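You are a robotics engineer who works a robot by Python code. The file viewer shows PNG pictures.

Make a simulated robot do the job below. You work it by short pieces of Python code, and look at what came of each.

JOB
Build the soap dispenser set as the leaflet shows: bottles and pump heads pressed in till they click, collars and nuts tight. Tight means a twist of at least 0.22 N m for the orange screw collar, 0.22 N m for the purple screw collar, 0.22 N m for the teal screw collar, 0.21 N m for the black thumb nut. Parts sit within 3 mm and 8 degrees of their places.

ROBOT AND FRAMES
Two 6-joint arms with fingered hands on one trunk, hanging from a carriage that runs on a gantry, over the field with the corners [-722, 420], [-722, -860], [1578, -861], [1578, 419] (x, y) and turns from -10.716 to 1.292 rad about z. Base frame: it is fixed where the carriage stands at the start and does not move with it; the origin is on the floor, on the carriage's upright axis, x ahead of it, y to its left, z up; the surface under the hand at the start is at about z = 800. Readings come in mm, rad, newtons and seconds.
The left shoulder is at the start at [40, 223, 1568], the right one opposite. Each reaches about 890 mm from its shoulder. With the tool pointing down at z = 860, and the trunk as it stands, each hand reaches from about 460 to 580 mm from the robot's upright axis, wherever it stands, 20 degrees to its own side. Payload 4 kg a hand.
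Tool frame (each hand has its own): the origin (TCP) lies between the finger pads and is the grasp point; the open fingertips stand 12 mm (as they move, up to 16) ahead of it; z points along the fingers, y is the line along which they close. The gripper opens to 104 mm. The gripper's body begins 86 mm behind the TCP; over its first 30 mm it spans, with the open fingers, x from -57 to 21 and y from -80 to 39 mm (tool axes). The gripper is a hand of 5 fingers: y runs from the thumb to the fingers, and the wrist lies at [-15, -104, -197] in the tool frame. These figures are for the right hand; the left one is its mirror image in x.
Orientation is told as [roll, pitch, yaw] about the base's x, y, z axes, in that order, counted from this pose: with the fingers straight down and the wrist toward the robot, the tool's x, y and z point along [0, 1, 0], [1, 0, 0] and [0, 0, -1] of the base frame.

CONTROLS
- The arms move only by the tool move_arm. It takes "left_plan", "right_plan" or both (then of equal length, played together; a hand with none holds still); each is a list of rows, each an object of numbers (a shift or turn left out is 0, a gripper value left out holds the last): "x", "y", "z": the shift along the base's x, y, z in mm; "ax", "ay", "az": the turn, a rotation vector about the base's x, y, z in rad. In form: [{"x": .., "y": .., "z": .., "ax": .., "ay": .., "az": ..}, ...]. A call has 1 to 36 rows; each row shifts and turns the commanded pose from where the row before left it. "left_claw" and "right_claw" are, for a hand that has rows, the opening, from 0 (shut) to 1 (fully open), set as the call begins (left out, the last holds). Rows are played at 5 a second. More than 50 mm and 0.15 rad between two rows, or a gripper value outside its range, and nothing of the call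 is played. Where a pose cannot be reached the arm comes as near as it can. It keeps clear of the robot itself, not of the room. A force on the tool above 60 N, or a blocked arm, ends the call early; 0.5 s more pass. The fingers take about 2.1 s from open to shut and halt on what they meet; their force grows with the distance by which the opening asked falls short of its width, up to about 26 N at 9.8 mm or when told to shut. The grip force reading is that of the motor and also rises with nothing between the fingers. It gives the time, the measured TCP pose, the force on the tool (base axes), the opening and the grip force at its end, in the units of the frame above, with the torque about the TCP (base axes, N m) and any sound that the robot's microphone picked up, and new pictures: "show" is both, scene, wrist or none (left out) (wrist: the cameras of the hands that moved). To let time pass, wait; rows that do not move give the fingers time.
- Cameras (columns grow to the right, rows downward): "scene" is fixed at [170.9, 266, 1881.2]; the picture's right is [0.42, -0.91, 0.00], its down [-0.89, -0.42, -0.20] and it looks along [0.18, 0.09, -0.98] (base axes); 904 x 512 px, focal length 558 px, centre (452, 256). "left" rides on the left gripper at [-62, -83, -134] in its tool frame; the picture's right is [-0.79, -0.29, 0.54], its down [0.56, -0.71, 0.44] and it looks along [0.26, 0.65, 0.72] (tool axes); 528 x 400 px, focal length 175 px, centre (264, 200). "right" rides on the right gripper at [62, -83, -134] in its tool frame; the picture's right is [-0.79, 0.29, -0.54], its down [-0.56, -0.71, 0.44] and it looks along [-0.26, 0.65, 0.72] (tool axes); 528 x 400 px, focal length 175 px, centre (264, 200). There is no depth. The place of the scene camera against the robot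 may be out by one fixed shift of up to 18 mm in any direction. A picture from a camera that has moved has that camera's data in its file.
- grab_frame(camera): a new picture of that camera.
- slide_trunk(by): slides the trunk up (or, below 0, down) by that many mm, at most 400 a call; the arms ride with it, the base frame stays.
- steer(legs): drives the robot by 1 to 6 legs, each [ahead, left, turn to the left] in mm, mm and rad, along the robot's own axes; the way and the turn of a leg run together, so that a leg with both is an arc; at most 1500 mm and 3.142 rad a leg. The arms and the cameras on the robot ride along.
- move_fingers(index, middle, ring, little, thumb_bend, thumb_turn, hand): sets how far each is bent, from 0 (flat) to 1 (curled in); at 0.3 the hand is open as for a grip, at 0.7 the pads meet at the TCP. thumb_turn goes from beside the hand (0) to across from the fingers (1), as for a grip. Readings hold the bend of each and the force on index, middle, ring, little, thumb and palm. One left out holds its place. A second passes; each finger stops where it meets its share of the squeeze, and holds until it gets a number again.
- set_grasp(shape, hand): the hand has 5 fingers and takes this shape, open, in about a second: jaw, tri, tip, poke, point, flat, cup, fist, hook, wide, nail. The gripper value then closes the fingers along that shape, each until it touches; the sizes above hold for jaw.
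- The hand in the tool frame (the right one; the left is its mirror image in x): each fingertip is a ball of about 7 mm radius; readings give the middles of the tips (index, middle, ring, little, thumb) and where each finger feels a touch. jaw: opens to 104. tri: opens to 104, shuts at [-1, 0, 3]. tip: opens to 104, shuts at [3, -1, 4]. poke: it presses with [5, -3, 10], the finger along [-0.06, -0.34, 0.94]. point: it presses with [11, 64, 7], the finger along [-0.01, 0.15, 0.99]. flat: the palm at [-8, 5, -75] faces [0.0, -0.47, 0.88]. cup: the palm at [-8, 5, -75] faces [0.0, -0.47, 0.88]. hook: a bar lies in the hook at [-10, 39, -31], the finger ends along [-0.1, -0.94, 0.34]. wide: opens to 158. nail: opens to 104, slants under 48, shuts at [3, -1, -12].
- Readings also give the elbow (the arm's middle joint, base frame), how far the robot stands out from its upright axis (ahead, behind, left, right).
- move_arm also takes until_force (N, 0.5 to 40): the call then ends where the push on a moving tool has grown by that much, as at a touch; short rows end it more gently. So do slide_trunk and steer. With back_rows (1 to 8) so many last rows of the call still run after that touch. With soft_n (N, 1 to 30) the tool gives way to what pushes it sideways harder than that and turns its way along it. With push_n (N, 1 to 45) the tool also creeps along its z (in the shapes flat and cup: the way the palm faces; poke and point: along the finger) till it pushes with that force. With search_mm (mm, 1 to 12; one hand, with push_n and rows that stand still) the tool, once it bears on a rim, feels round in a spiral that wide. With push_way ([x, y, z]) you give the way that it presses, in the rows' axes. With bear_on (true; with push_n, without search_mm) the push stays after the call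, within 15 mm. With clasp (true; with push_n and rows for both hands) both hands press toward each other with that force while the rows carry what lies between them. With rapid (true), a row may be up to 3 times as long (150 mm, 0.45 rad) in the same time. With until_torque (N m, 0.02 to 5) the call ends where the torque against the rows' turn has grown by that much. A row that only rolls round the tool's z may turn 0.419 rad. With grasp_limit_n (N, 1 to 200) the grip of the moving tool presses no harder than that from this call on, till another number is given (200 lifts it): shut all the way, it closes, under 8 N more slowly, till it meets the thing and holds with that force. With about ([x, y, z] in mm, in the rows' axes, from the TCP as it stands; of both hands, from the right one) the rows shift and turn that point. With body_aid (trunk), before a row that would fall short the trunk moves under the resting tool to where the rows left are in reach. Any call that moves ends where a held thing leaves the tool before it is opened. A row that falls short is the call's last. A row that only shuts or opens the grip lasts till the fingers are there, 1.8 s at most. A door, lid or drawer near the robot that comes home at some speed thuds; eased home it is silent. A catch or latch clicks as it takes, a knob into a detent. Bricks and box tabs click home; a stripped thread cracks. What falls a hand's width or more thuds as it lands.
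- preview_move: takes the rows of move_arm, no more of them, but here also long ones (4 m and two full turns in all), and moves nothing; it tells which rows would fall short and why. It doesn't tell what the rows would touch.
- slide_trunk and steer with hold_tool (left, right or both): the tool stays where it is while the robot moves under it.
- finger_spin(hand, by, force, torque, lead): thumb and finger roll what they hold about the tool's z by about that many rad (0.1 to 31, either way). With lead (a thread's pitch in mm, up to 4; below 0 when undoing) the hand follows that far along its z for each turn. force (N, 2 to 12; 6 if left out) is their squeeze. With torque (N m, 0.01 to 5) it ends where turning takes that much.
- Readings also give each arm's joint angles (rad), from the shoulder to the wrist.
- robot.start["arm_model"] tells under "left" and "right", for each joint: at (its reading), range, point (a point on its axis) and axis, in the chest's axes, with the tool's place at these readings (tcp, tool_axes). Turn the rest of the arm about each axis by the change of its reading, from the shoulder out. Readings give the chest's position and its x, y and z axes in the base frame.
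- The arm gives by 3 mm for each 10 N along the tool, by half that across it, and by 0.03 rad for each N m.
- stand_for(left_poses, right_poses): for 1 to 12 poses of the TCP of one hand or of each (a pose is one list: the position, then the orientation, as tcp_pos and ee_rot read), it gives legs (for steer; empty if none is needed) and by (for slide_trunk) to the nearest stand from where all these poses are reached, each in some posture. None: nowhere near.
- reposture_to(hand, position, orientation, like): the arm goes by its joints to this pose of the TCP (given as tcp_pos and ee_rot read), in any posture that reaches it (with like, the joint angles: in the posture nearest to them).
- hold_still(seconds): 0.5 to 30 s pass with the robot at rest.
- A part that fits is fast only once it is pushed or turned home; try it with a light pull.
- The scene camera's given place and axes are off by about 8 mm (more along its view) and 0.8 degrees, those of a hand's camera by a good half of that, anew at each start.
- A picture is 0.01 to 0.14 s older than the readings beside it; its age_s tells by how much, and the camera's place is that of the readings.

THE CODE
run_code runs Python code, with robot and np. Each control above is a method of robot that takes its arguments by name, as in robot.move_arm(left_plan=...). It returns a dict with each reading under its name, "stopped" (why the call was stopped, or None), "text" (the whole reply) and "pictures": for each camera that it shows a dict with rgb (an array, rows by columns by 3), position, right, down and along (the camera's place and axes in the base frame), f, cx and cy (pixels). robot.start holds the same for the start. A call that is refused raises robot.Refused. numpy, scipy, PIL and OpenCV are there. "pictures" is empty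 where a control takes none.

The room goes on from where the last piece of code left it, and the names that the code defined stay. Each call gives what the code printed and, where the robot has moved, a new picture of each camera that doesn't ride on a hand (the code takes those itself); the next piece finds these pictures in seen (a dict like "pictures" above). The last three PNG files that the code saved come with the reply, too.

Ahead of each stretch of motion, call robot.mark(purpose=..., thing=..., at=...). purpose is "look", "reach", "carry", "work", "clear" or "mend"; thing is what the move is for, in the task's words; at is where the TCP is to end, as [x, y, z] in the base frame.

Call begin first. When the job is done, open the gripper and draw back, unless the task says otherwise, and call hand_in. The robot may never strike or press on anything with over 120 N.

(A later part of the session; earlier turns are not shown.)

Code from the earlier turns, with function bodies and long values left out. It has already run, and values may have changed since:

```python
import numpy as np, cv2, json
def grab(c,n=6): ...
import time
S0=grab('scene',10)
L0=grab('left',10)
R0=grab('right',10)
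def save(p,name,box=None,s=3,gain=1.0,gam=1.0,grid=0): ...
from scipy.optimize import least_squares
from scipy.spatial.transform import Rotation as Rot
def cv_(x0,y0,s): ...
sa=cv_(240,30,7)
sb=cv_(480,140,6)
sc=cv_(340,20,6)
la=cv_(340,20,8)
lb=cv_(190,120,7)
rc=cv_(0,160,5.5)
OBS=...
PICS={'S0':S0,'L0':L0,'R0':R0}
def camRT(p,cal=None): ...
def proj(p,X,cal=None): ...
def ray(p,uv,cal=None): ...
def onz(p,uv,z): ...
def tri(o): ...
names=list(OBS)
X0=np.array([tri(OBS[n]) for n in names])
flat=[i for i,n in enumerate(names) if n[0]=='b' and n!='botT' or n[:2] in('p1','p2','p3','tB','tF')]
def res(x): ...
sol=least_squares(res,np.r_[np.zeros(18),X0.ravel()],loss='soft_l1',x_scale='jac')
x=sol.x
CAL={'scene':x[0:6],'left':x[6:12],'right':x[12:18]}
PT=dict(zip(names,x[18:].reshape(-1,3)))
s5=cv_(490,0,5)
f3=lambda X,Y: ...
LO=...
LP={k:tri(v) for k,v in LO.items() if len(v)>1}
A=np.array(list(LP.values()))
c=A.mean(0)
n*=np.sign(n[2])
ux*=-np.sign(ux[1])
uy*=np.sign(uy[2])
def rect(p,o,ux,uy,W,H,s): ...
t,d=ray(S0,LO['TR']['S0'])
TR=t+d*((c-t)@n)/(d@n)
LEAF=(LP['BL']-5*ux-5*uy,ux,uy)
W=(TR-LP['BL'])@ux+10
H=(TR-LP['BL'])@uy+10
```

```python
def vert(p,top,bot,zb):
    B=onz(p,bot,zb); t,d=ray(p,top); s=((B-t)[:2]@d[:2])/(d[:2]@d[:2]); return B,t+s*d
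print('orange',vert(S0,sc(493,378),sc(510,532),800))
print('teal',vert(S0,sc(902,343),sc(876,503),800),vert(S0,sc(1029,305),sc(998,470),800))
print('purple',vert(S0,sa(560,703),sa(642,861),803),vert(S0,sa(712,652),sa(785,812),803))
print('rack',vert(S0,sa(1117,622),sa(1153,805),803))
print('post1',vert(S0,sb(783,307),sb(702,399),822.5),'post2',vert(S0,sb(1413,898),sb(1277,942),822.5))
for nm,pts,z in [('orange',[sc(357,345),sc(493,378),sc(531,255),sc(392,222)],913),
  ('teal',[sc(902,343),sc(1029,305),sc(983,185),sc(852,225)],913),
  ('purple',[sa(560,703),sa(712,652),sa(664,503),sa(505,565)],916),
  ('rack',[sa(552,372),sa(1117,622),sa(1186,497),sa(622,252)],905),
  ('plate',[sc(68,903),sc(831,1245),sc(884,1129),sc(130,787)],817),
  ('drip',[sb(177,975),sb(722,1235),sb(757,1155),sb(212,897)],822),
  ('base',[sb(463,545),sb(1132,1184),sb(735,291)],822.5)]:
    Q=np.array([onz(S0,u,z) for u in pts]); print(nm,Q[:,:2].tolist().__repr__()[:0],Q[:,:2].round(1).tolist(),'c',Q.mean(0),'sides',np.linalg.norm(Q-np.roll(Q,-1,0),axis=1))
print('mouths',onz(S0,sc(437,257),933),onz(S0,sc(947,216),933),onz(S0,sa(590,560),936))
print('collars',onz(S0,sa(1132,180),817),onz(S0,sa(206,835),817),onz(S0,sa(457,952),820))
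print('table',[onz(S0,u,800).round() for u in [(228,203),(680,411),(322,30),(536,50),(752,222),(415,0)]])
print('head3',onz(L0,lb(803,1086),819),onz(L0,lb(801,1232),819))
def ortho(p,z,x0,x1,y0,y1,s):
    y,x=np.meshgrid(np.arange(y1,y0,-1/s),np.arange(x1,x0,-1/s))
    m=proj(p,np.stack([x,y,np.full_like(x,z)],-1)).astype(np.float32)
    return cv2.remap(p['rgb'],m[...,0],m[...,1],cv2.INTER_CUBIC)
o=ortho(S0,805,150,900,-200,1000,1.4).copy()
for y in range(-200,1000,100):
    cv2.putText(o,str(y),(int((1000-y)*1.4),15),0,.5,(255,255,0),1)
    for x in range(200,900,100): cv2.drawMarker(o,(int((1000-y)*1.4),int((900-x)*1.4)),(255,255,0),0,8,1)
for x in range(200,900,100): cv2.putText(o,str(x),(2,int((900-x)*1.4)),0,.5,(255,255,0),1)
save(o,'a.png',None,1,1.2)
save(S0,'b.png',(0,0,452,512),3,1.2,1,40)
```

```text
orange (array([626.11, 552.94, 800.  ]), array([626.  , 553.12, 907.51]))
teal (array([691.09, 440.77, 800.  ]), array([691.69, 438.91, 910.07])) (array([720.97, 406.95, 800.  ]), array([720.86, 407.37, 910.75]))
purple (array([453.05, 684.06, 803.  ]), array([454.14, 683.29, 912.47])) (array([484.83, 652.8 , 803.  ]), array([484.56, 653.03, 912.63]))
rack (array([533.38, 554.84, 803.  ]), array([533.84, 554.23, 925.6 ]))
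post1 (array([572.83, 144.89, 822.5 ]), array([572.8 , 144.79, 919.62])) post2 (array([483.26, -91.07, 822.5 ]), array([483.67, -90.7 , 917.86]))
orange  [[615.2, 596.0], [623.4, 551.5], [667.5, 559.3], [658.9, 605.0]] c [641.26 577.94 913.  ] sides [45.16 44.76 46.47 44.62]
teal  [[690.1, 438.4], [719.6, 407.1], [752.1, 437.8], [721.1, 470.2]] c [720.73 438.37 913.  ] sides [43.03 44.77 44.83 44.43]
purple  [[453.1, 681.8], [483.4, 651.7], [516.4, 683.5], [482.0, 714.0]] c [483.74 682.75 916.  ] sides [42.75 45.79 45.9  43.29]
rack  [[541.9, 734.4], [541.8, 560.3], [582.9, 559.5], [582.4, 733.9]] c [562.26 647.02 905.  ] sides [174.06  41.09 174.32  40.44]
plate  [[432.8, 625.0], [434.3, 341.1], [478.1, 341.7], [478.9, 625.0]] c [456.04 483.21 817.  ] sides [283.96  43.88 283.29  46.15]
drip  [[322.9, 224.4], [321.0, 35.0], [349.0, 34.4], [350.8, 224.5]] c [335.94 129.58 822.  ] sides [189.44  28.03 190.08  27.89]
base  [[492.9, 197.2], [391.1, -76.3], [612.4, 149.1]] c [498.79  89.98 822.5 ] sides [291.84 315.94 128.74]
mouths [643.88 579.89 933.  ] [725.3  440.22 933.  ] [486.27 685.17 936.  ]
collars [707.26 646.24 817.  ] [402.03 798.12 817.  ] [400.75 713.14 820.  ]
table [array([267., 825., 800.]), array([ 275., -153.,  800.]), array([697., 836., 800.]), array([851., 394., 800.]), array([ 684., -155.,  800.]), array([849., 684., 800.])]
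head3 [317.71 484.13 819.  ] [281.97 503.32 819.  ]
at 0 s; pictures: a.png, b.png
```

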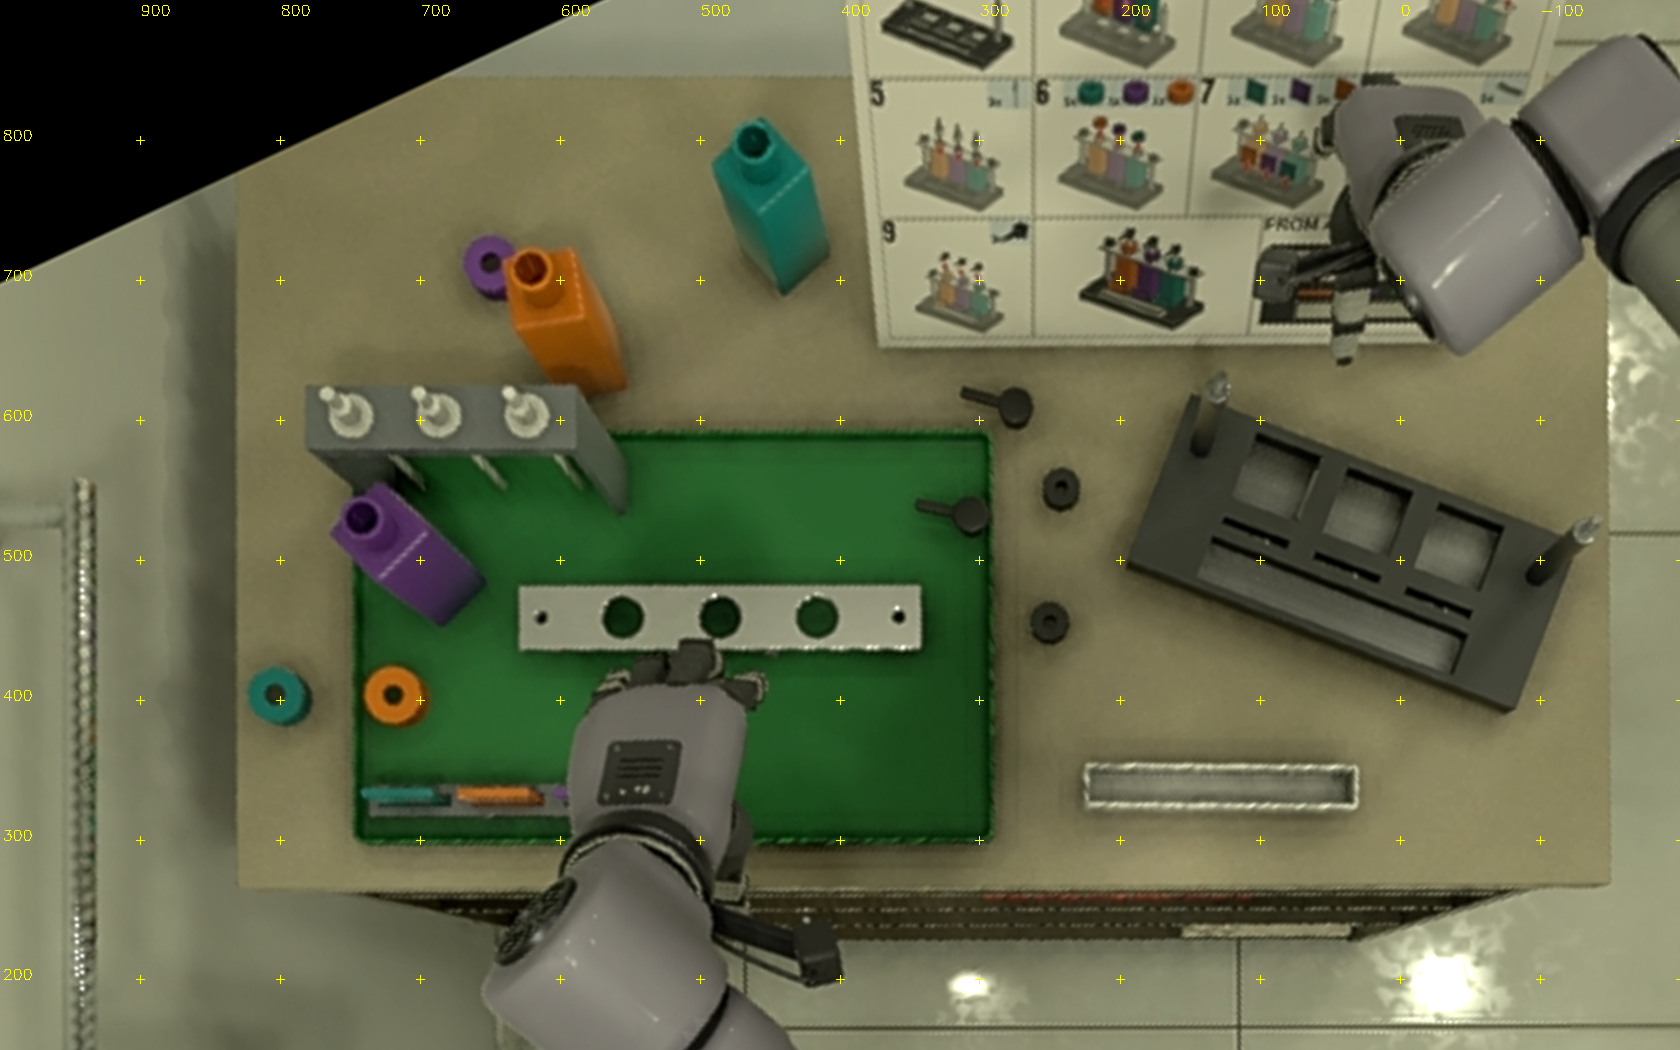

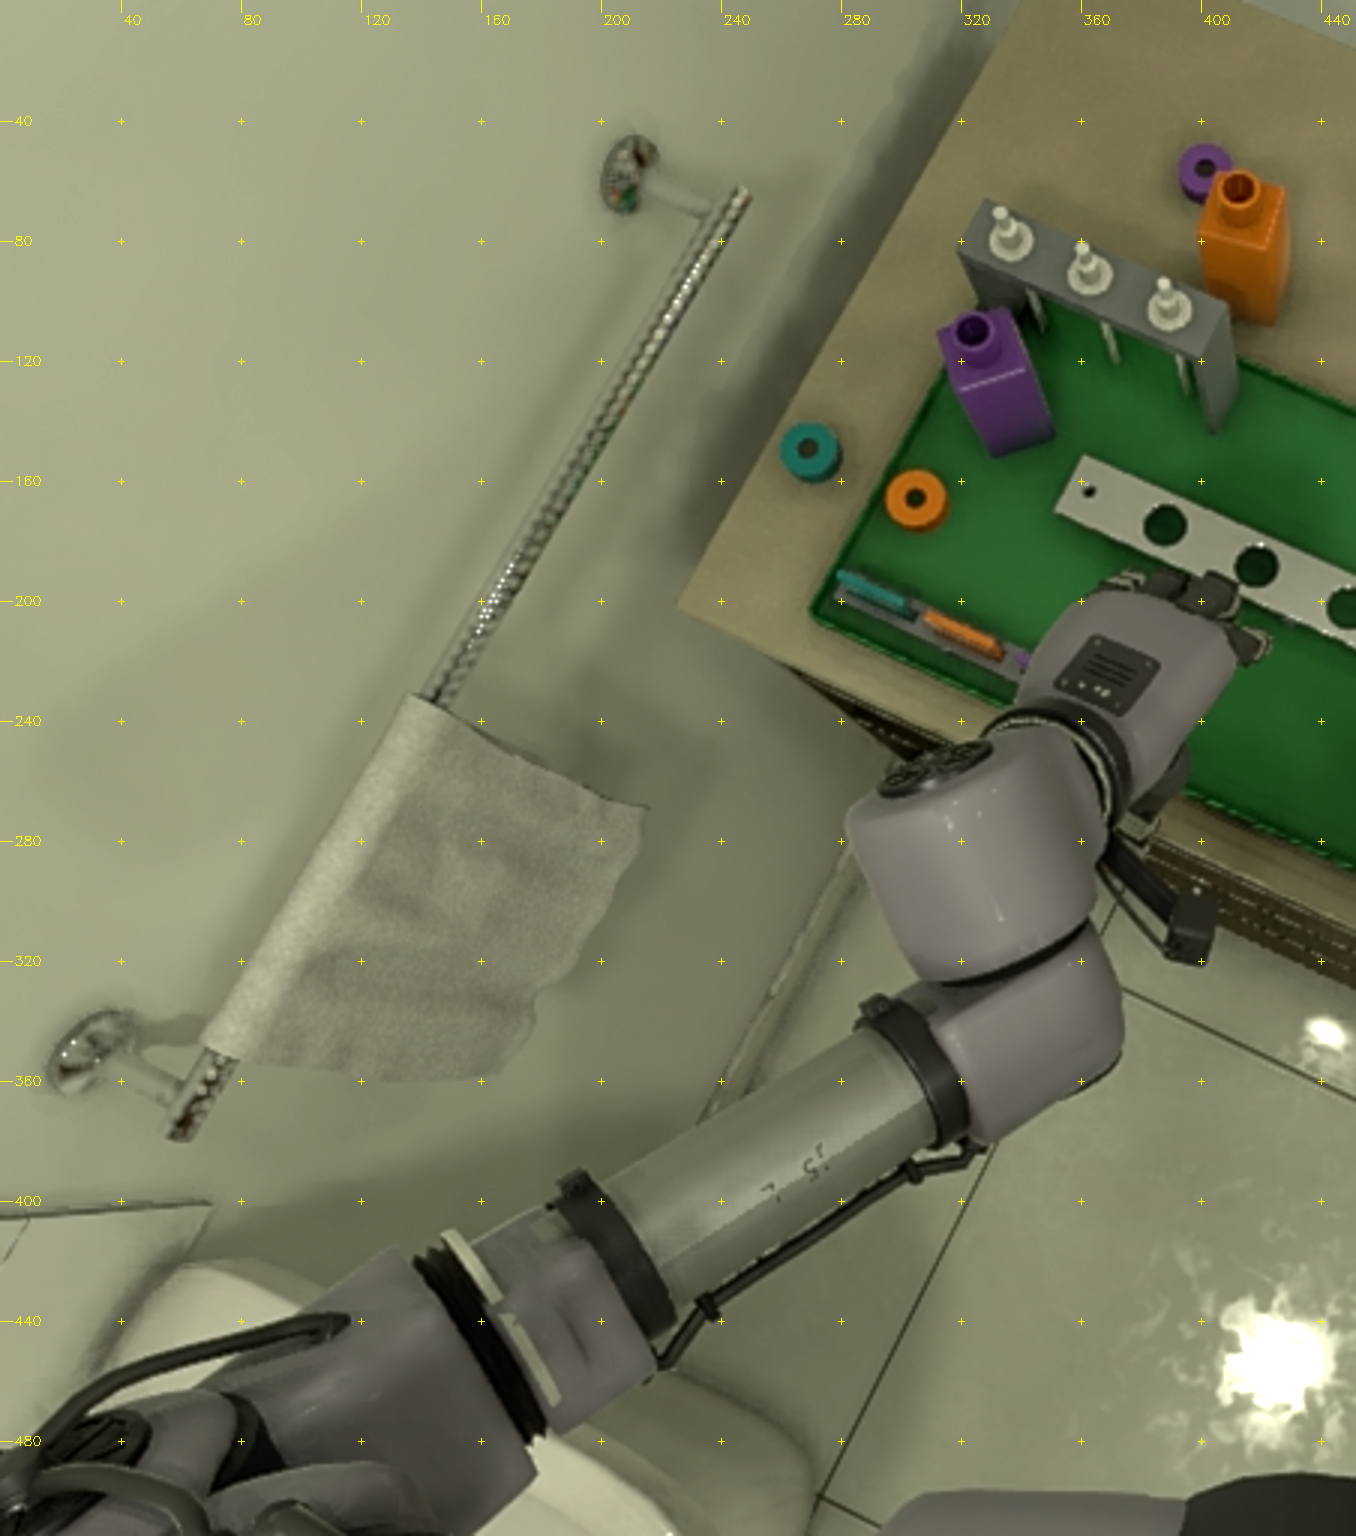

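```python
def yz_line(p,uv):
    t,d=ray(p,uv); return t[1:],d[1:]
def isect(a,b):
    s=np.linalg.solve(np.array([a[1],-b[1]]).T,b[0]-a[0]); return a[0]+s[0]*a[1]
print('rail',isect(yz_line(S0,f3(590,450)),yz_line(L0,f3(398,1050))),isect(yz_line(S0,f3(700,265)),yz_line(L0,f3(379,1180))))
# wall base
print('wall foot',onz(S0,f3(760,1010),0),onz(S0,f3(815,900),0), onz(L0,f3(930,1060),0),onz(L0,f3(960,1170),0))
AM=robot.start['arm_model']
R_DOWN=np.array([[0,1,0],[1,0,0],[0,0,-1.]]).T
def Rtool(rpy): return Rot.from_euler('xyz',rpy).as_matrix()@R_DOWN
def rpy_of(R): return Rot.from_matrix(R@R_DOWN.T).as_euler('xyz')
def rod(a,t):
    K=np.array([[0,-a[2],a[1]],[a[2],0,-a[0]],[-a[1],a[0],0]]); return np.eye(3)+np.sin(t)*K+(1-np.cos(t))*K@K
JJ=[0,1,3,4,5,6]
MD={h:dict(q0=np.array(AM[h]['at']),pt=np.array(AM[h]['point']),ax=np.array([np.array(a)/(np.linalg.norm(a) or 1) for a in AM[h]['axis']]),rng=np.array(AM[h]['range']),tcp=np.array(AM[h]['tcp']),R=np.array(AM[h]['tool_axes']).T) for h in AM}
def fk(h,q):
    m=MD[h];R=np.eye(3);t=np.zeros(3);P=[];A=[]
    for j in range(7):
        P.append(R@m['pt'][j]+t);A.append(R@m['ax'][j])
        if j==2: continue
        Rj=rod(m['ax'][j],q[j]-m['q0'][j]); t=t+R@(m['pt'][j]-Rj@m['pt'][j]); R=R@Rj
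    return R@m['tcp']+t,R@m['R'],np.array(P),np.array(A)
def ik(h,p,R,q,st,it=60):
    # st=(x,y,heading,chest z)
    Rc=rod([0,0,1],st[2]);pl=Rc.T@(np.array(p,float)-[st[0],st[1],st[3]]);Rl=Rc.T@R
    q=np.array(q,float);m=MD[h]
    for i in range(it):
        t,Rt,P,A=fk(h,q); e=np.r_[pl-t,300*Rot.from_matrix(Rl@Rt.T).as_rotvec()]
        if np.linalg.norm(e)<.05: break
        J=np.array([np.r_[np.cross(A[j],t-P[j]),300*A[j]] for j in JJ]).T
        dq=np.linalg.solve(J.T@J+25*np.eye(6),J.T@e); dq*=min(1,.35/np.abs(dq).max())
        q[JJ]+=dq; q=np.clip(q,m['rng'][:,0],m['rng'][:,1])
    mar=np.min(np.minimum(q-m['rng'][:,0],m['rng'][:,1]-q)[JJ])
    return q,np.linalg.norm(e),mar,(P@Rc.T+[st[0],st[1],st[3]])
qL=MD['left']['q0'];qR=MD['right']['q0']
for st in [(0,0,0,1569),(0,150,0,1400),(0,250,0,1380),(0,250,0,1300),(50,150,0,1350)]:
    print(st)
    for nm,p,yaw in [('or',(644,580,900),.18),('pu',(486,685,900),.75),('te',(725,440,900),.76),('te2',(725,440,900),-.8),('P1',(553,91,900),-.37),('P3',(504,-37,900),-.37),('N2',(484,-91,930),-.37),('pl',(456,483,815),0),('cT',(402,798,810),.7),('cP',(707,646,810),0),('lab',(330,700,840),0),('drip',(336,130,815),0),('h3',(318,484,815),0)]:
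        out=[]
        for h,q0 in [('left',[0,.4,0,1.3,0,0,0]),('right',[0,.4,0,1.3,0,0,0])]:
            q,e,mar,Pj=ik(h,p,Rtool([0,0,yaw]),q0,st)
            out.append(f"{h[0]} e{e:4.0f} m{mar:.2f} q{q[JJ]} el{Pj[3].round()}" if e<1 else f"{h[0]} -- {e:.0f}")
        print('  ',nm,*out)
```

```text
rail [835.13 974.77] [836.79 972.7 ]
wall foot [-24.18 923.51   0.  ] [110.79 927.84   0.  ] [171.45 896.94   0.  ] [ 29.17 913.45   0.  ]
(0, 0, 0, 1569)
   or l -- 114 r -- 862
   pu l -- 62 r -- 974
   te l -- 461 r -- 554
   te2 l -- 180 r -- 908
   P1 l e   0 m0.16 q[ 0.4  -0.24  0.69 -0.03 -0.48 -0.33] el[ 198.  142. 1272.] r -- 199
   P3 l -- 32 r e   0 m0.01 q[ 0.28 -0.39  0.55 -1.34 -0.6   1.44] el[ 156.  -93. 1271.]
   N2 l -- 138 r e   0 m0.02 q[ 0.09 -0.39  0.99 -1.02 -0.65  0.99] el[  98.  -94. 1254.]
   pl l -- 37 r -- 836
   cT l -- 143 r -- 856
   cP l -- 241 r -- 784
   lab l -- 129 r -- 863
   drip l e   0 m0.21 q[-0.17 -0.19  0.87 -1.25 -0.14  1.1 ] el[  11.  158. 1231.] r -- 67
   h3 l e   0 m0.84 q[-0.07  0.44  0.89  1.23 -0.34 -0.91] el[  48.  368. 1256.] r -- 713
(0, 150, 0, 1400)
   or l e   0 m0.66 q[ 0.57  0.26  0.95  0.2  -0.89  0.04] el[ 245.  462. 1136.] r -- 628
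   pu l e   0 m0.90 q[ 0.08  0.5   1.46  0.04 -1.08  0.82] el[  95.  538. 1101.] r -- 823
   te l -- 24 r -- 297
   te2 l -- 47 r -- 730
   P1 l -- 181 r -- 98
   P3 l -- 428 r e   0 m0.06 q[ 0.07 -0.34  1.61 -0.58 -1.07  0.41] el[  93.   41. 1078.]
   N2 l -- 637 r e   0 m0.18 q[ 0.03 -0.22  1.8  -0.43 -1.21  0.33] el[  81.    2. 1065.]
   pl l e   0 m0.57 q[-0.08  0.17  1.59  0.17 -0.87  0.  ] el[  45.  431. 1060.] r -- 439
   cT l e   0 m1.05 q[-0.02  0.65  1.09  0.3  -0.6   0.66] el[  65.  581. 1125.] r -- 823
   cP l -- 86 r -- 831
   lab l e   0 m0.63 q[-0.53  0.89  1.62  0.81 -0.43  0.09] el[ -42.  641. 1198.] r -- 732
   drip l -- 270 r -- 213
   h3 l e   0 m0.62 q[-0.49  0.23  1.9   0.14 -0.75  0.11] el[ -91.  453. 1090.] r -- 512
(0, 250, 0, 1380)
   or l e   0 m0.48 q[ 0.5   0.08  1.16 -0.03 -1.02  0.17] el[ 231.  501. 1094.] r -- 435
   pu l e   0 m0.68 q[ 0.07  0.28  1.66 -0.18 -1.26  0.81] el[  92.  568. 1052.] r -- 815
   te l -- 128 r -- 184
   te2 l -- 23 r -- 381
   P1 l -- 331 r e   0 m0.03 q[ 0.22 -0.37  1.45 -0.64 -1.1   0.46] el[ 140.  151. 1074.]
   P3 l -- 600 r e   0 m0.34 q[ 0.08 -0.06  1.73 -0.29 -1.2   0.38] el[  98.   49. 1040.]
   N2 l -- 750 r e   0 m0.52 q[ 0.04  0.12  1.87 -0.12 -1.31  0.4 ] el[  82.  -14. 1040.]
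   pl l e   0 m0.29 q[-0.08 -0.11  1.67 -0.1  -0.95 -0.01] el[  43.  435. 1037.] r -- 411
   cT l e   0 m0.95 q[-0.17  0.55  1.45  0.05 -0.82  0.9 ] el[  19.  653. 1086.] r -- 783
   cP l -- 40 r -- 794
   lab l e   0 m0.58 q[-0.57  0.72  1.88  0.4  -0.62  0.35] el[ -74.  700. 1146.] r -- 673
   drip l -- 437 r -- 78
   h3 l e   0 m0.25 q[-0.47 -0.15  1.99 -0.08 -0.87 -0.08] el[ -89.  422. 1063.] r -- 497
(0, 250, 0, 1300)
   or l e   0 m0.50 q[ 0.53  0.09  1.37 -0.02 -1.26  0.16] el[ 240.  505. 1020.] r -- 410
   pu l e   0 m0.50 q[ 0.12  0.34  1.86 -0.11 -1.5   0.77] el[108. 588. 981.] r -- 881
   te l e   0 m0.17 q[ 0.94 -0.23  0.51 -0.72 -1.13  1.13] el[ 328.  394. 1127.] r -- 181
   te2 l e   0 m0.40 q[ 1.05 -0.    0.53  0.49 -1.14 -0.9 ] el[ 354.  471. 1155.] r -- 511
   P1 l -- 435 r -- 19
   P3 l -- 748 r e   0 m0.32 q[ 0.16 -0.08  1.91 -0.29 -1.45  0.3 ] el[123.  53. 966.]
   N2 l -- 811 r e   0 m0.44 q[ 0.13  0.15  2.04 -0.09 -1.57  0.37] el[113. -23. 966.]
   pl l e   0 m0.26 q[-0.06 -0.14  1.91 -0.11 -1.2  -0.05] el[ 49. 425. 958.] r -- 579
   cT l e   0 m0.78 q[-0.27  0.73  1.73  0.17 -1.01  1.01] el[  -0.  703. 1045.] r -- 950
   cP l e   0 m0.21 q[ 1.    0.2   0.24  0.32 -0.63 -0.33] el[ 341.  541. 1144.] r -- 490
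   lab l e   0 m0.26 q[-0.89  1.23  2.04  0.06 -0.48  1.18] el[ -31.  797. 1204.] r -- 847
   drip l -- 635 r -- 173
   h3 l e   0 m0.19 q[-0.47 -0.21  2.25 -0.1  -1.13 -0.15] el[-86. 402. 986.] r -- 437
(50, 150, 0, 1350)
   or l e   0 m0.74 q[ 0.37  0.34  1.39  0.24 -1.13  0.13] el[ 236.  486. 1058.] r -- 554
   pu l e   0 m0.74 q[-0.14  0.69  1.77  0.16 -1.2   0.97] el[  84.  592. 1083.] r -- 947
   te l e   0 m0.32 q[ 0.67 -0.09  0.88 -0.57 -1.13  0.93] el[ 328.  343. 1101.] r -- 306
   te2 l e   0 m0.57 q[ 0.83  0.17  0.79  0.64 -1.24 -1.  ] el[ 361.  431. 1143.] r -- 456
   P1 l -- 303 r -- 193
   P3 l -- 698 r -- 27
   N2 l -- 771 r e   0 m0.10 q[-0.05 -0.3   2.07 -0.46 -1.36  0.2 ] el[ 102.   29. 1020.]
   pl l e   0 m0.62 q[-0.25  0.23  1.89  0.17 -0.99  0.09] el[  37.  451. 1018.] r -- 592
   cT l e   0 m0.79 q[-0.36  0.85  1.43  0.32 -0.64  0.97] el[  39.  633. 1128.] r -- 968
   cP l -- 18 r -- 689
   lab l -- 18 r -- 766
   drip l -- 582 r -- 391
   h3 l e   0 m0.38 q[-0.7   0.32  2.13  0.1  -0.78  0.24] el[ -96.  482. 1080.] r -- 562
at 0 s; pictures: none, as the robot has not moved
```

```python
d2r=np.radians
POS=[('or',(644,580,890),[10]),('orU',(644,580,1040),[10]),('pu',(486,685,890),[45]),('te',(725,440,890),[44,-46]),('teU',(725,440,1000),[44,-46]),('pl',(456,483,815),[0]),
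('n1',(550,242,810),[0,30,-30]),('n2',(455,251,810),[0,30,-30]),('pmp',(555,695,945),[0,30]),('pmpU',(555,695,1080),[0,30]),('cP',(707,646,810),[0,30,-30]),('cO',(401,713,812),[0,30,60]),('cT',(402,798,810),[50,80]),
('lab',(333,700,840),[0]),('drip',(336,130,815),[0]),('h1',(607,275,812),[-10]),('h3',(318,484,815),[62]),
('P1',(553,91,895),[-21]),('P3',(504,-37,895),[-21]),('P3U',(504,-37,1090),[-21,0]),('N2',(484,-91,930),[-21,0]),('L3',(470,-24,850),[-21]),('D',(463,52,825),[-21]),('H1',(553,91,975),[69]),('H3',(504,-37,975),[69])]
def score(st,verbose=False,h='left',POS=POS):
    out=[]
    for nm,p,yaws in POS:
        best=(-1,None,None,None)
        for yw in yaws:
            Rc=rod([0,0,1],st[2]);pl=Rc.T@(np.array(p,float)-[st[0],st[1],st[3]])
            q,e,mar,Pj=ik(h,p,Rtool([0,0,d2r(yw)]),[0,.4,0,1.3,0,-.9,0],st,40)
            if e<1:
                mm=min(mar,abs(q[5]),(q[3]-.2))
                if mm>best[0]: best=(mm,yw,q,Pj[3])
        out.append(best[0])
        if verbose: print('  ',nm,'%.2f'%best[0],best[1],None if best[2] is None else (best[2][JJ],best[3].round()))
    return np.array(out)
import itertools
t=time.time();resu=[]
for x,y,hd,z in itertools.product([0,80,160],[0,80,160],[-20,-35,-50],[1300,1400]):
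    s_=score((x,y,d2r(hd),z)); resu.append((np.sum(s_>.05),np.minimum(s_,.3).sum(),x,y,hd,z,[POS[i][0] for i in np.where(s_<=.05)[0]]))
    if time.time()-t>100: print('cut');break
resu.sort(reverse=True)
for r in resu[:14]: print(r)
print(time.time()-t)
```

```text
(np.int64(17), np.float64(-1.3461220625779202), 0, 0, -20, 1400, ['pmpU', 'cP', 'cT', 'P3', 'P3U', 'N2', 'L3', 'H3'])
(np.int64(16), np.float64(-5.7083125245942785), 0, 80, -35, 1400, ['orU', 'pu', 'pmp', 'pmpU', 'cP', 'lab', 'P3U', 'N2', 'H3'])
(np.int64(15), np.float64(-5.323055172039693), 0, 0, -35, 1400, ['orU', 'pu', 'pl', 'pmp', 'pmpU', 'cP', 'cT', 'lab', 'h3', 'H1'])
(np.int64(14), np.float64(-4.872286512894558), 0, 80, -20, 1400, ['pmpU', 'cP', 'lab', 'drip', 'P3', 'P3U', 'N2', 'L3', 'D', 'H1', 'H3'])
(np.int64(13), np.float64(-7.086326023971715), 0, 160, -20, 1400, ['pmpU', 'cP', 'lab', 'drip', 'P1', 'P3', 'P3U', 'N2', 'L3', 'D', 'H1', 'H3'])
(np.int64(13), np.float64(-7.667373371401718), 80, 0, -20, 1400, ['orU', 'pu', 'pl', 'pmpU', 'cP', 'drip', 'P3', 'P3U', 'N2', 'L3', 'H1', 'H3'])
(np.int64(13), np.float64(-7.825172452743345), 0, 160, -35, 1400, ['orU', 'pu', 'pmp', 'pmpU', 'cO', 'lab', 'drip', 'P3', 'P3U', 'N2', 'L3', 'H3'])
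(np.int64(13), np.float64(-7.927042966487539), 0, 0, -50, 1400, ['orU', 'pu', 'pl', 'pmp', 'pmpU', 'cP', 'cO', 'cT', 'lab', 'h3', 'H1', 'H3'])
(np.int64(12), np.float64(-9.77797557658211), 0, 80, -50, 1400, ['or', 'orU', 'pu', 'teU', 'pl', 'pmp', 'pmpU', 'cP', 'cO', 'lab', 'h3', 'H1', 'H3'])
(np.int64(12), np.float64(-9.87483370234915), 80, 80, -20, 1400, ['orU', 'pu', 'pmp', 'pmpU', 'lab', 'drip', 'P3', 'P3U', 'N2', 'L3', 'D', 'H1', 'H3'])
(np.int64(11), np.float64(-9.270410848604852), 0, 160, -50, 1400, ['or', 'orU', 'pu', 'teU', 'pl', 'pmp', 'pmpU', 'cO', 'cT', 'lab', 'drip', 'h3', 'H1', 'H3'])
(np.int64(11), np.float64(-10.83363714607203), 80, 160, -20, 1400, ['orU', 'pu', 'pmp', 'pmpU', 'lab', 'drip', 'P1', 'P3', 'P3U', 'N2', 'L3', 'D', 'H1', 'H3'])
(np.int64(11), np.float64(-11.135303513290285), 0, 0, -20, 1300, ['orU', 'pu', 'pl', 'pmp', 'pmpU', 'cP', 'lab', 'drip', 'h3', 'P3', 'P3U', 'N2', 'L3', 'H3'])
(np.int64(10), np.float64(-11.694670529606336), 160, 160, -20, 1400, ['orU', 'pu', 'pmp', 'pmpU', 'cO', 'lab', 'drip', 'P1', 'P3', 'P3U', 'N2', 'L3', 'D', 'H1', 'H3'])
33.31403851509094
at 0 s; pictures: none, as the robot has not moved
```

```python
from scipy.interpolate import CubicSpline, PchipInterpolator
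from scipy.spatial.transform import Slerp
ST=dict(robot.start)
LOG=[]
def upd(r,show=True,h='left'):
    global ST
    for k,v in r.items():
        if k not in('pictures','text'): ST[k]=v
    LOG.append({k:v for k,v in r.items() if k!='pictures'})
    if show:
        known=set(robot.start.keys())
        extra=[l for l in r['text'].split('\n') if l.split(':')[0] not in known]
        print(f"t{ST['time_s']} stop={r.get('stopped')} p={np.array(ST[h+'_tcp_pos'])} rpy={np.degrees(ST[h+'_ee_rot']).round(1)} F={ST[h+'_force']} M={ST[h+'_moment']} w={ST[h+'_gripper_width']} gf={ST[h+'_finger_force']} ff={ST[h+'_finger forces']}",*extra,sep='\n   ')
    return r
def pose(h='left'): return np.array(ST[h+'_tcp_pos'],float),Rtool(ST[h+'_ee_rot'])
def stand(): 
    x,y,hd=ST['robot x, y, heading']; return (x,y,hd,ST['chest position'][2])
def Ry(deg): return Rtool([0,0,d2r(deg)])
def path(p0,R0,wps,step=40,rstep=.12,blend=40,nmin=1,ease=True):
    """polyline through wps [(p,R or None)], corners rounded; returns list of (p,R) after the start"""
    Ps=[np.array(p0,float)];Rs=[R0]
    for p,R in wps: Ps.append(np.array(p,float));Rs.append(Rs[-1] if R is None else R)
    Ps=np.array(Ps);RV=np.array([Rot.from_matrix(R@R0.T).as_rotvec() for R in Rs])
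    Z=np.c_[Ps,RV*step/rstep]
    def nrm(d): return np.maximum(np.linalg.norm(d[...,:3],axis=-1),np.linalg.norm(d[...,3:],axis=-1))
    L=nrm(np.diff(Z,axis=0)); pts=[Z[0]]
    for i in range(1,len(Z)-1):
        b=blend[i-1] if hasattr(blend,'__len__') else blend
        a=Z[i]+(Z[i-1]-Z[i])*min(b/max(L[i-1],1e-6),.5 if i>1 else .9);c=Z[i]+(Z[i+1]-Z[i])*min(b/max(L[i],1e-6),.5 if i<len(Z)-2 else .9)
        for u in np.linspace(0,1,12): pts.append((1-u)**2*a+2*u*(1-u)*Z[i]+u*u*c)
    pts.append(Z[-1]);pts=np.array(pts)
    s=np.r_[0,np.cumsum(nrm(np.diff(pts,axis=0))+1e-9)]
    n=max(nmin,int(np.ceil(s[-1]/step+(1.2 if ease and s[-1]>step*.5 else 0))))
    w=np.ones(n)
    if ease and n>=3: w[0]=.5;w[-1]=.35
    u=np.cumsum(w)/w.sum()*s[-1]
    Q=np.array([np.interp(u,s,pts[:,k]) for k in range(6)]).T
    return [(q[:3],Rot.from_rotvec(q[3:]*rstep/step).as_matrix()@R0) for q in Q]
def rows_of(p0,R0,pl):
    rows=[]
    for p,R in pl:
        d=p-p0;a=Rot.from_matrix(R@R0.T).as_rotvec()
        rows.append(dict(x=float(d[0]),y=float(d[1]),z=float(d[2]),ax=float(a[0]),ay=float(a[1]),az=float(a[2])));p0,R0=p,R
    return rows
def check(h,pl,st=None,q=None,verbose=True):
    st=st or stand(); q=np.array(ST[h+'_joint angles'] if q is None else q); worst=9;jump=0;em=0;els=[]
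    for p,R in pl:
        q2,e,mar,Pj=ik(h,p,R,q,st); jump=max(jump,np.abs(q2-q).max());q=q2;worst=min(worst,mar);em=max(em,e);els.append(Pj[3])
    if verbose: print(f'{h} n={len(pl)} err={em:.1f} margin={worst:.2f} maxjump={jump:.2f} q={q[JJ]} elbow={els[-1].round()} elbow max y={max(e[1] for e in els):.0f} min z={min(e[2] for e in els):.0f}')
    return q,em,worst
def plan(h,wps,**k):
    p0,R0=pose(h);pl=path(p0,R0,wps,**k);return pl,rows_of(p0,R0,pl)
def rel(p,R,stA,stB):
    "pose that the tool has at stand B if it has (p,R) at stand A and rides along"
    Rz=rod([0,0,1],stB[2]-stA[2]); return Rz@(np.array(p,float)-[stA[0],stA[1],stA[3]])+[stB[0],stB[1],stB[3]],Rz@R
def leg_to(x,y,hd):
    x0,y0,h0,_=stand(); th=hd-h0; d=rod([0,0,1],-h0)[:2,:2]@np.array([x-x0,y-y0])
    if abs(th)<1e-4: return [float(d[0]),float(d[1]),float(th)]
    V=np.array([[np.sin(th),-(1-np.cos(th))],[1-np.cos(th),np.sin(th)]])/th
    v=np.linalg.solve(V,d); return [float(v[0]),float(v[1]),float(th)]
ZC=1390
for st in [(60,60,0,ZC),(80,40,d2r(5),ZC),(100,0,d2r(10),ZC),(120,0,d2r(10),ZC)]:
    print(st);check('left',[(np.array([725,440,z]),Ry(44)) for z in(1040,990,890)],st,[0,.4,0,1.3,0,-.9,0])
    check('left',[(np.array([644,580,z]),Ry(10)) for z in(1060,990,890)],st,[0,.4,0,1.3,0,-.9,0])
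SP=(-40,-100,d2r(-21),ZC)
for p in [(504,-37),(553,91),(484,-91),(573,145)]:
    check('left',[(np.array([*p,z]),Ry(-21)) for z in(1090,990,850)],SP,[0,.4,0,1.3,0,-.9,0])
for yw in [0,-20,20]:
    pl,rows=plan('right',[((220,-430,1569-320),Ry(yw))]); check('right',pl)
    print(robot.preview_move(right_plan=rows)['text'])
```

```text
(60, 60, 0, 1390)
left n=3 err=0.0 margin=0.47 maxjump=0.71 q=[ 0.68  0.07  0.72 -0.46 -0.94  0.92] elbow=[ 339.  306. 1141.] elbow max y=310 min z=1140
left n=3 err=0.0 margin=0.67 maxjump=0.53 q=[ 0.42  0.47  1.09  0.45 -0.91 -0.05] elbow=[ 253.  438. 1122.] elbow max y=485 min z=1122
(80, 40, np.float64(0.08726646259971647), 1390)
left n=3 err=0.0 margin=0.42 maxjump=0.72 q=[ 0.7   0.02  0.68 -0.48 -0.91  0.88] elbow=[ 343.  293. 1146.] elbow max y=293 min z=1143
left n=3 err=0.0 margin=0.65 maxjump=0.54 q=[ 0.5   0.41  1.02  0.45 -0.91 -0.15] elbow=[ 265.  417. 1127.] elbow max y=455 min z=1127
(100, 0, np.float64(0.17453292519943295), 1390)
left n=3 err=0.0 margin=0.40 maxjump=0.75 q=[ 0.75  0.    0.6  -0.47 -0.84  0.82] elbow=[ 353.  271. 1159.] elbow max y=271 min z=1152
left n=3 err=0.0 margin=0.67 maxjump=0.64 q=[ 0.63  0.37  0.84  0.49 -0.88 -0.32] elbow=[ 289.  387. 1149.] elbow max y=418 min z=1149
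(120, 0, np.float64(0.17453292519943295), 1390)
left n=3 err=0.0 margin=0.40 maxjump=0.69 q=[ 0.65  0.    0.78 -0.43 -0.92  0.77] elbow=[ 349.  268. 1134.] elbow max y=269 min z=1134
left n=3 err=0.0 margin=0.65 maxjump=0.57 q=[ 0.54  0.4   0.97  0.51 -0.92 -0.28] elbow=[ 282.  392. 1133.] elbow max y=427 min z=1133
left n=3 err=0.0 margin=0.20 maxjump=0.91 q=[ 0.   -0.05  1.67 -0.05 -1.03 -0.01] elbow=[ 100.   67. 1046.] elbow max y=67 min z=1046
left n=3 err=0.0 margin=0.36 maxjump=0.85 q=[ 0.    0.34  1.61  0.33 -0.96  0.01] elbow=[ 146.  189. 1065.] elbow max y=268 min z=1065
left n=3 err=0.0 margin=0.04 maxjump=0.84 q=[ 0.01 -0.21  1.64 -0.2  -1.   -0.02] elbow=[  81.   14. 1054.] elbow max y=14 min z=1054
left n=3 err=0.0 margin=0.44 maxjump=0.77 q=[ 0.01  0.48  1.52  0.49 -0.9  -0.03] elbow=[ 165.  229. 1084.] elbow max y=345 min z=1084
right n=19 err=1611.2 margin=0.00 maxjump=5.43 q=[ 2.97 -0.4   0.03  1.56  1.25  3.  ] elbow=[  64.  -89. 1886.] elbow max y=-89 min z=1886
right hand would fall short: row 1, 2, 3, 4, 5, 6, 7, 8, 9, 10, 11, 12, 13, 14, 15, 16, 17, 18, 19 (row 1: the arm would meet the robot's body; short by 13.0 mm and 0.0 rad; the last pose is in reach with the trunk moved by -450.0 mm; with body_aid the robot looks for a place from which the rows are in reach)
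right fingertips at the last pose, as now bent (base frame): [[279.0, -418.0, 1246.0], [280.0, -439.0, 1245.0], [280.0, -460.0, 1249.0], [276.0, -484.0, 1267.0], [162.0, -429.0, 1247.0]]
right n=19 err=1588.8 margin=0.00 maxjump=5.43 q=[ 2.97 -0.4   0.03  1.99  0.96  3.  ] elbow=[  64.  -89. 1886.] elbow max y=-89 min z=1886
right hand would fall short: row 1, 2, 3, 4, 5, 6, 7, 8, 9, 10, 11, 12, 13, 14, 15, 16, 17, 18, 19 (row 1: the arm would meet the robot's body; short by 13.0 mm and 0.0 rad; the last pose is in reach with the trunk moved by -450.0 mm; with body_aid the robot looks for a place from which the rows are in reach)
right fingertips at the last pose, as now bent (base frame): [[279.0, -438.0, 1246.0], [273.0, -458.0, 1245.0], [266.0, -478.0, 1249.0], [254.0, -499.0, 1267.0], [165.0, -408.0, 1247.0]]
right n=19 err=1646.3 margin=0.00 maxjump=5.43 q=[ 2.97 -0.4   0.03  1.67  0.53  3.  ] elbow=[  64.  -89. 1886.] elbow max y=-89 min z=1886
right hand would fall short: row 1, 2, 3, 4, 5, 6, 7, 8, 9, 10, 11, 12, 13, 14, 15, 16, 17, 18, 19 (row 1: the arm would meet the robot's body; short by 13.0 mm and 0.0 rad; the last pose is in reach with the trunk moved by -450.0 mm; with body_aid the robot looks for a place from which the rows are in reach)
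right fingertips at the last pose, as now bent (base frame): [[271.0, -398.0, 1246.0], [280.0, -418.0, 1245.0], [287.0, -438.0, 1249.0], [291.0, -462.0, 1267.0], [165.0, -449.0, 1247.0]]
at 0 s; pictures: scene
```

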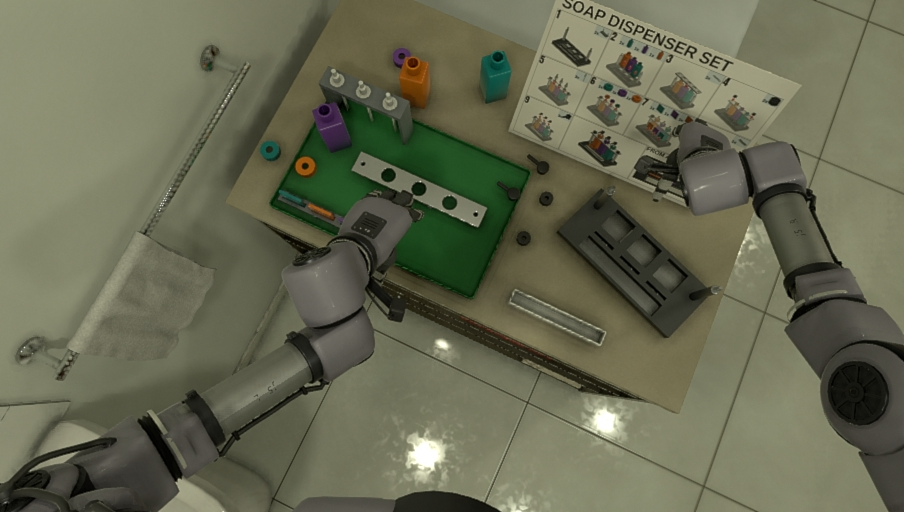

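```python
cands=[[((610,-100,1040),None),((480,-380,1200),None),((380,-450,1249),None)],
[((620,-150,1040),None),((520,-450,1249),None)],
[((600,-200,1060),None),((420,-520,1249),Ry(-30))],
[((600,-200,1060),None),((420,-520,1249),Ry(30))],
[((590,-200,1060),None),((300,-520,1249),Ry(-10))]]
for c in cands:
    pl,rows=plan('right',c,blend=100); check('right',pl)
    print(robot.preview_move(right_plan=rows)['text'].split('\n')[0])
q=np.array(ST['right_joint angles'])
pl,rows=plan('right',cands[0],blend=100)
for p,R in pl:
    q,e,mar,Pj=ik('right',p,R,q,stand()); print(p.round(),q[JJ],round(e))
```

```text
right n=18 err=1659.8 margin=0.00 maxjump=5.43 q=[ 2.97 -0.4   0.03  1.82  0.77  3.  ] elbow=[  64.  -89. 1886.] elbow max y=-89 min z=1886
right hand would fall short: row 1, 2, 3, 4, 5, 6, 7, 8, 9, 10, 11, 12, 13, 14, 15, 16, 17, 18 (row 1: joint 2, 3 at its end (1 is at the shoulder); short by 8.0 mm and 0.0 rad; the last pose is in reach with the trunk moved by -350.0 mm; with body_aid the robot looks for a place from which the rows are in reach)
right n=17 err=1632.6 margin=0.00 maxjump=5.25 q=[ 2.97 -0.4   0.03  1.84  1.25  3.  ] elbow=[  64.  -89. 1886.] elbow max y=-89 min z=1432
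right hand would fall short: row 1, 2, 3, 4, 5, 6, 7, 8, 9, 10, 11, 12, 13, 14, 15, 16, 17 (row 1: joint 3 at its end (1 is at the shoulder); short by 6.0 mm and 0.0 rad; another posture of the arm reaches the last pose; with body_aid the robot looks for a place from which the rows are in reach)
right n=19 err=1676.3 margin=0.00 maxjump=5.43 q=[ 2.97 -0.4   0.03  1.82  1.08  3.  ] elbow=[  64.  -89. 1886.] elbow max y=-89 min z=1886
right hand would fall short: row 1, 2, 3, 4, 5, 6, 7, 8, 9, 10, 11, 12, 13, 14, 15, 16, 17, 18, 19 (row 1: joint 2, 3 at its end (1 is at the shoulder); short by 8.0 mm and 0.0 rad; the last pose is in reach with the trunk moved by 50.0 mm; with body_aid the robot looks for a place from which the rows are in reach)
right n=19 err=1676.3 margin=0.00 maxjump=5.43 q=[ 2.97 -0.4   0.03  1.75  0.67  3.  ] elbow=[  64.  -89. 1886.] elbow max y=-89 min z=1886
right hand would fall short: row 1, 2, 3, 4, 5, 6, 7, 8, 9, 10, 11, 12, 13, 14, 15, 16, 17, 18, 19 (row 1: joint 2, 3 at its end (1 is at the shoulder); short by 8.0 mm and 0.0 rad; the last pose is in reach with the trunk moved by 50.0 mm; with body_aid the robot looks for a place from which the rows are in reach)
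right n=21 err=1675.4 margin=0.00 maxjump=5.43 q=[ 2.97 -0.4   0.03  1.97  0.93  3.  ] elbow=[  64.  -89. 1886.] elbow max y=-89 min z=1886
right hand would fall short: row 1, 2, 3, 4, 5, 6, 7, 8, 9, 10, 11, 12, 13, 14, 15, 16, 17, 18, 19, 20, 21 (row 1: joint 2, 3 at its end (1 is at the shoulder); short by 8.0 mm and 0.0 rad; the last pose is in reach with the trunk moved by -450.0 mm; with body_aid the robot looks for a place from which the rows are in reach)
[ 615.   64. 1011.] [ 2.97 -0.4   0.03  1.82  2.01  3.  ] 1287
[ 614.   25. 1018.] [ 2.97 -0.4   0.03  1.33  1.86  3.  ] 1431
[ 613.  -13. 1025.] [ 2.97 -0.4   0.03  0.99  1.5   3.  ] 1568
[ 609.  -51. 1034.] [ 2.97 -0.4   0.03  0.82  1.04  3.  ] 1658
[ 603.  -88. 1045.] [ 2.97 -0.4   0.03  0.87  0.57  3.  ] 1660
[ 594. -123. 1058.] [ 2.97 -0.4   0.03  1.42  0.28  3.  ] 1586
[ 583. -157. 1073.] [ 2.97 -0.4   0.03  2.03  0.21  3.  ] 1519
[ 569. -189. 1091.] [ 2.97 -0.4   0.03  2.48  0.31  3.  ] 1438
[ 554. -220. 1109.] [ 2.97 -0.4   0.03  2.59  0.5   3.  ] 1371
[ 539. -252. 1127.] [ 2.97 -0.4   0.03  2.57  0.61  3.  ] 1332
[ 525. -283. 1145.] [ 2.97 -0.4   0.03  2.5   0.64  3.  ] 1319
[ 510. -315. 1163.] [ 2.97 -0.4   0.03  2.4   0.62  3.  ] 1328
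[ 492. -344. 1180.] [ 2.97 -0.4   0.03  2.25  0.59  3.  ] 1345
[ 471. -372. 1197.] [ 2.97 -0.4   0.03  2.09  0.59  3.  ] 1355
[ 447. -398. 1214.] [ 2.97 -0.4   0.03  1.96  0.63  3.  ] 1354
[ 420. -422. 1229.] [ 2.97 -0.4   0.03  1.88  0.68  3.  ] 1346
[ 390. -443. 1244.] [ 2.97 -0.4   0.03  1.84  0.73  3.  ] 1333
[ 380. -450. 1249.] [ 2.97 -0.4   0.03  1.82  0.77  3.  ] 1323
at 0 s; pictures: scene
```

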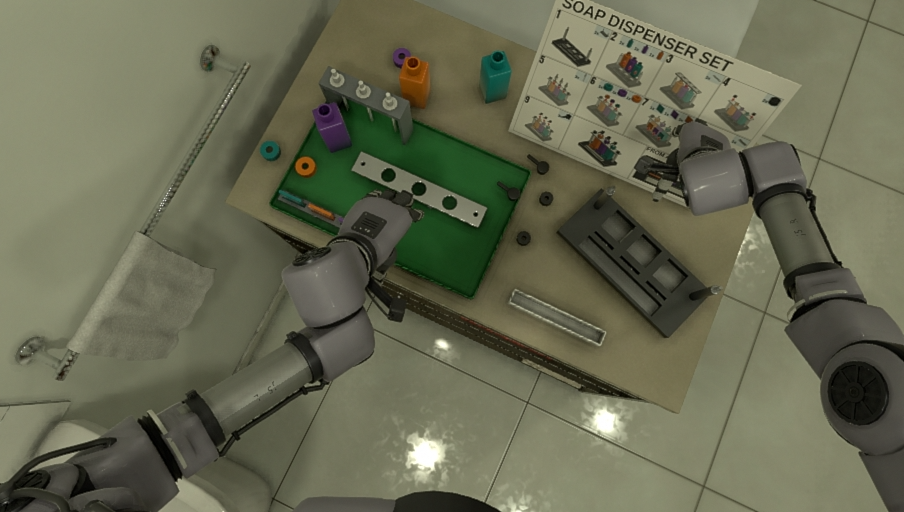

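```python
def jac(h,q):
    t,Rt,P,A=fk(h,q); return np.array([np.r_[np.cross(A[j],t-P[j]),300*A[j]] for j in JJ]).T
q=np.array(ST['right_joint angles']);print(np.linalg.det(jac('right',q))/1e13,np.linalg.svd(jac('right',q))[1])
print('left',np.linalg.det(jac('left',qL))/1e13,np.linalg.det(jac('left',np.array([0,.4,0,1.3,0,-.9,0])))/1e13)
def jpath(h,qa,qb,n,st=None):
    st=st or stand();Rc=rod([0,0,1],st[2]);out=[]
    for u in np.linspace(0,1,n+1):
        t,R,_,_=fk(h,qa+(qb-qa)*u); out.append((Rc@t+[st[0],st[1],st[3]],Rc@R))
    return out
for seed in [[0,.4,0,1.3,0,-.9,0],[0,.4,0,1.3,2.5,.9,-2.5]]:
  for tgt,yw in [((330,-470,1240),0),((380,-480,1240),-20)]:
    qb,e,mar,Pj=ik('right',tgt,Ry(yw),seed,stand()); print(seed,qb[JJ],e,mar,Pj[3])
    jp=jpath('right',q,qb,8)
    for u,(p,R) in zip(np.linspace(0,1,9),jp): print('   ',p.round(),np.degrees(rpy_of(R)).round(),round(np.linalg.det(jac('right',q+(qb-q)*u))/1e13,2))
```

```text
-6.557086558379832 [1073.31  946.19  411.88  223.9    96.73    7.24]
left 12.723575320664265 80.29609338115469
[0, 0.4, 0, 1.3, 0, -0.9, 0] [-0.64  1.66  2.51  1.41 -0.37  0.27] 360.4805523941394 0.0 [  29.65 -559.01 1485.87]
    [ 617.   81. 1008.] [-0.  0. -0.] -6.56
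    [ 677. -125.  976.] [  5. -13. -21.] 19.87
    [ 680. -328.  996.] [ 11. -28. -34.] 32.75
    [ 651. -472. 1069.] [ 17. -42. -37.] 28.96
    [ 617. -528. 1164.] [ 18. -51. -27.] 15.23
    [ 580. -497. 1239.] [ 14. -51.  -7.] 2.09
    [ 526. -409. 1270.] [ 14. -40.  13.] -3.63
    [ 433. -305. 1265.] [ 19. -23.  27.] -2.12
    [ 297. -221. 1253.] [28. -1. 40.] 1.83
[0, 0.4, 0, 1.3, 0, -0.9, 0] [-0.52  1.3   2.33  0.64 -1.02  1.09] 129.8427908274056 0.18143863695598395 [  74.06 -567.44 1563.94]
    [ 617.   81. 1008.] [-0.  0. -0.] -6.56
    [688. -84. 989.] [  9. -17. -19.] 14.72
    [ 702. -241. 1006.] [ 21. -30. -30.] 17.66
    [ 673. -354. 1047.] [ 29. -37. -30.] 1.57
    [ 621. -415. 1093.] [ 31. -37. -21.] -21.78
    [ 558. -436. 1130.] [ 28. -27. -10.] -36.51
    [ 492. -434. 1158.] [ 23. -13.  -3.] -33.96
    [ 430. -418. 1183.] [15.  2. -4.] -18.04
    [ 376. -390. 1210.] [ 6.  9. -9.] -0.49
[0, 0.4, 0, 1.3, 2.5, 0.9, -2.5] [-0.25  1.67  2.49  2.86  0.77 -2.12] 420.16855927174515 0.0 [ 129.24 -535.24 1688.04]
    [ 617.   81. 1008.] [-0.  0. -0.] -6.56
    [ 674. -125.  989.] [ -3.  -7. -17.] 25.69
    [ 680. -333. 1014.] [ -7. -17. -28.] 54.76
    [ 655. -501. 1090.] [-12. -29. -32.] 70.22
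    [ 624. -599. 1201.] [-20. -41. -27.] 68.21
    [ 601. -615. 1316.] [-34. -49. -10.] 52.7
    [ 584. -557. 1399.] [-50. -50.  15.] 32.45
    [ 555. -452. 1429.] [-59. -42.  36.] 15.71
    [ 490. -334. 1408.] [-57. -30.  52.] 6.16
[0, 0.4, 0, 1.3, 2.5, 0.9, -2.5] [-0.34  1.91  2.51  2.65  0.7  -1.05] 449.61708678265046 0.0 [  76.33 -565.38 1604.58]
    [ 617.   81. 1008.] [-0.  0. -0.] -6.56
    [ 675. -150.  983.] [  0.  -8. -23.] 25.6
    [ 675. -381. 1015.] [  1. -20. -40.] 53.43
    [ 644. -559. 1111.] [  4. -35. -49.] 66.05
    [ 614. -649. 1245.] [  8. -50. -50.] 60.49
    [ 600. -639. 1373.] [  6. -62. -39.] 42.38
    [ 591. -546. 1450.] [ -5. -66. -13.] 21.63
    [ 559. -409. 1458.] [-12. -60.  13.] 6.45
    [ 475. -274. 1411.] [ -5. -46.  26.] -0.59
at 0 s; pictures: none, as the robot has not moved
```

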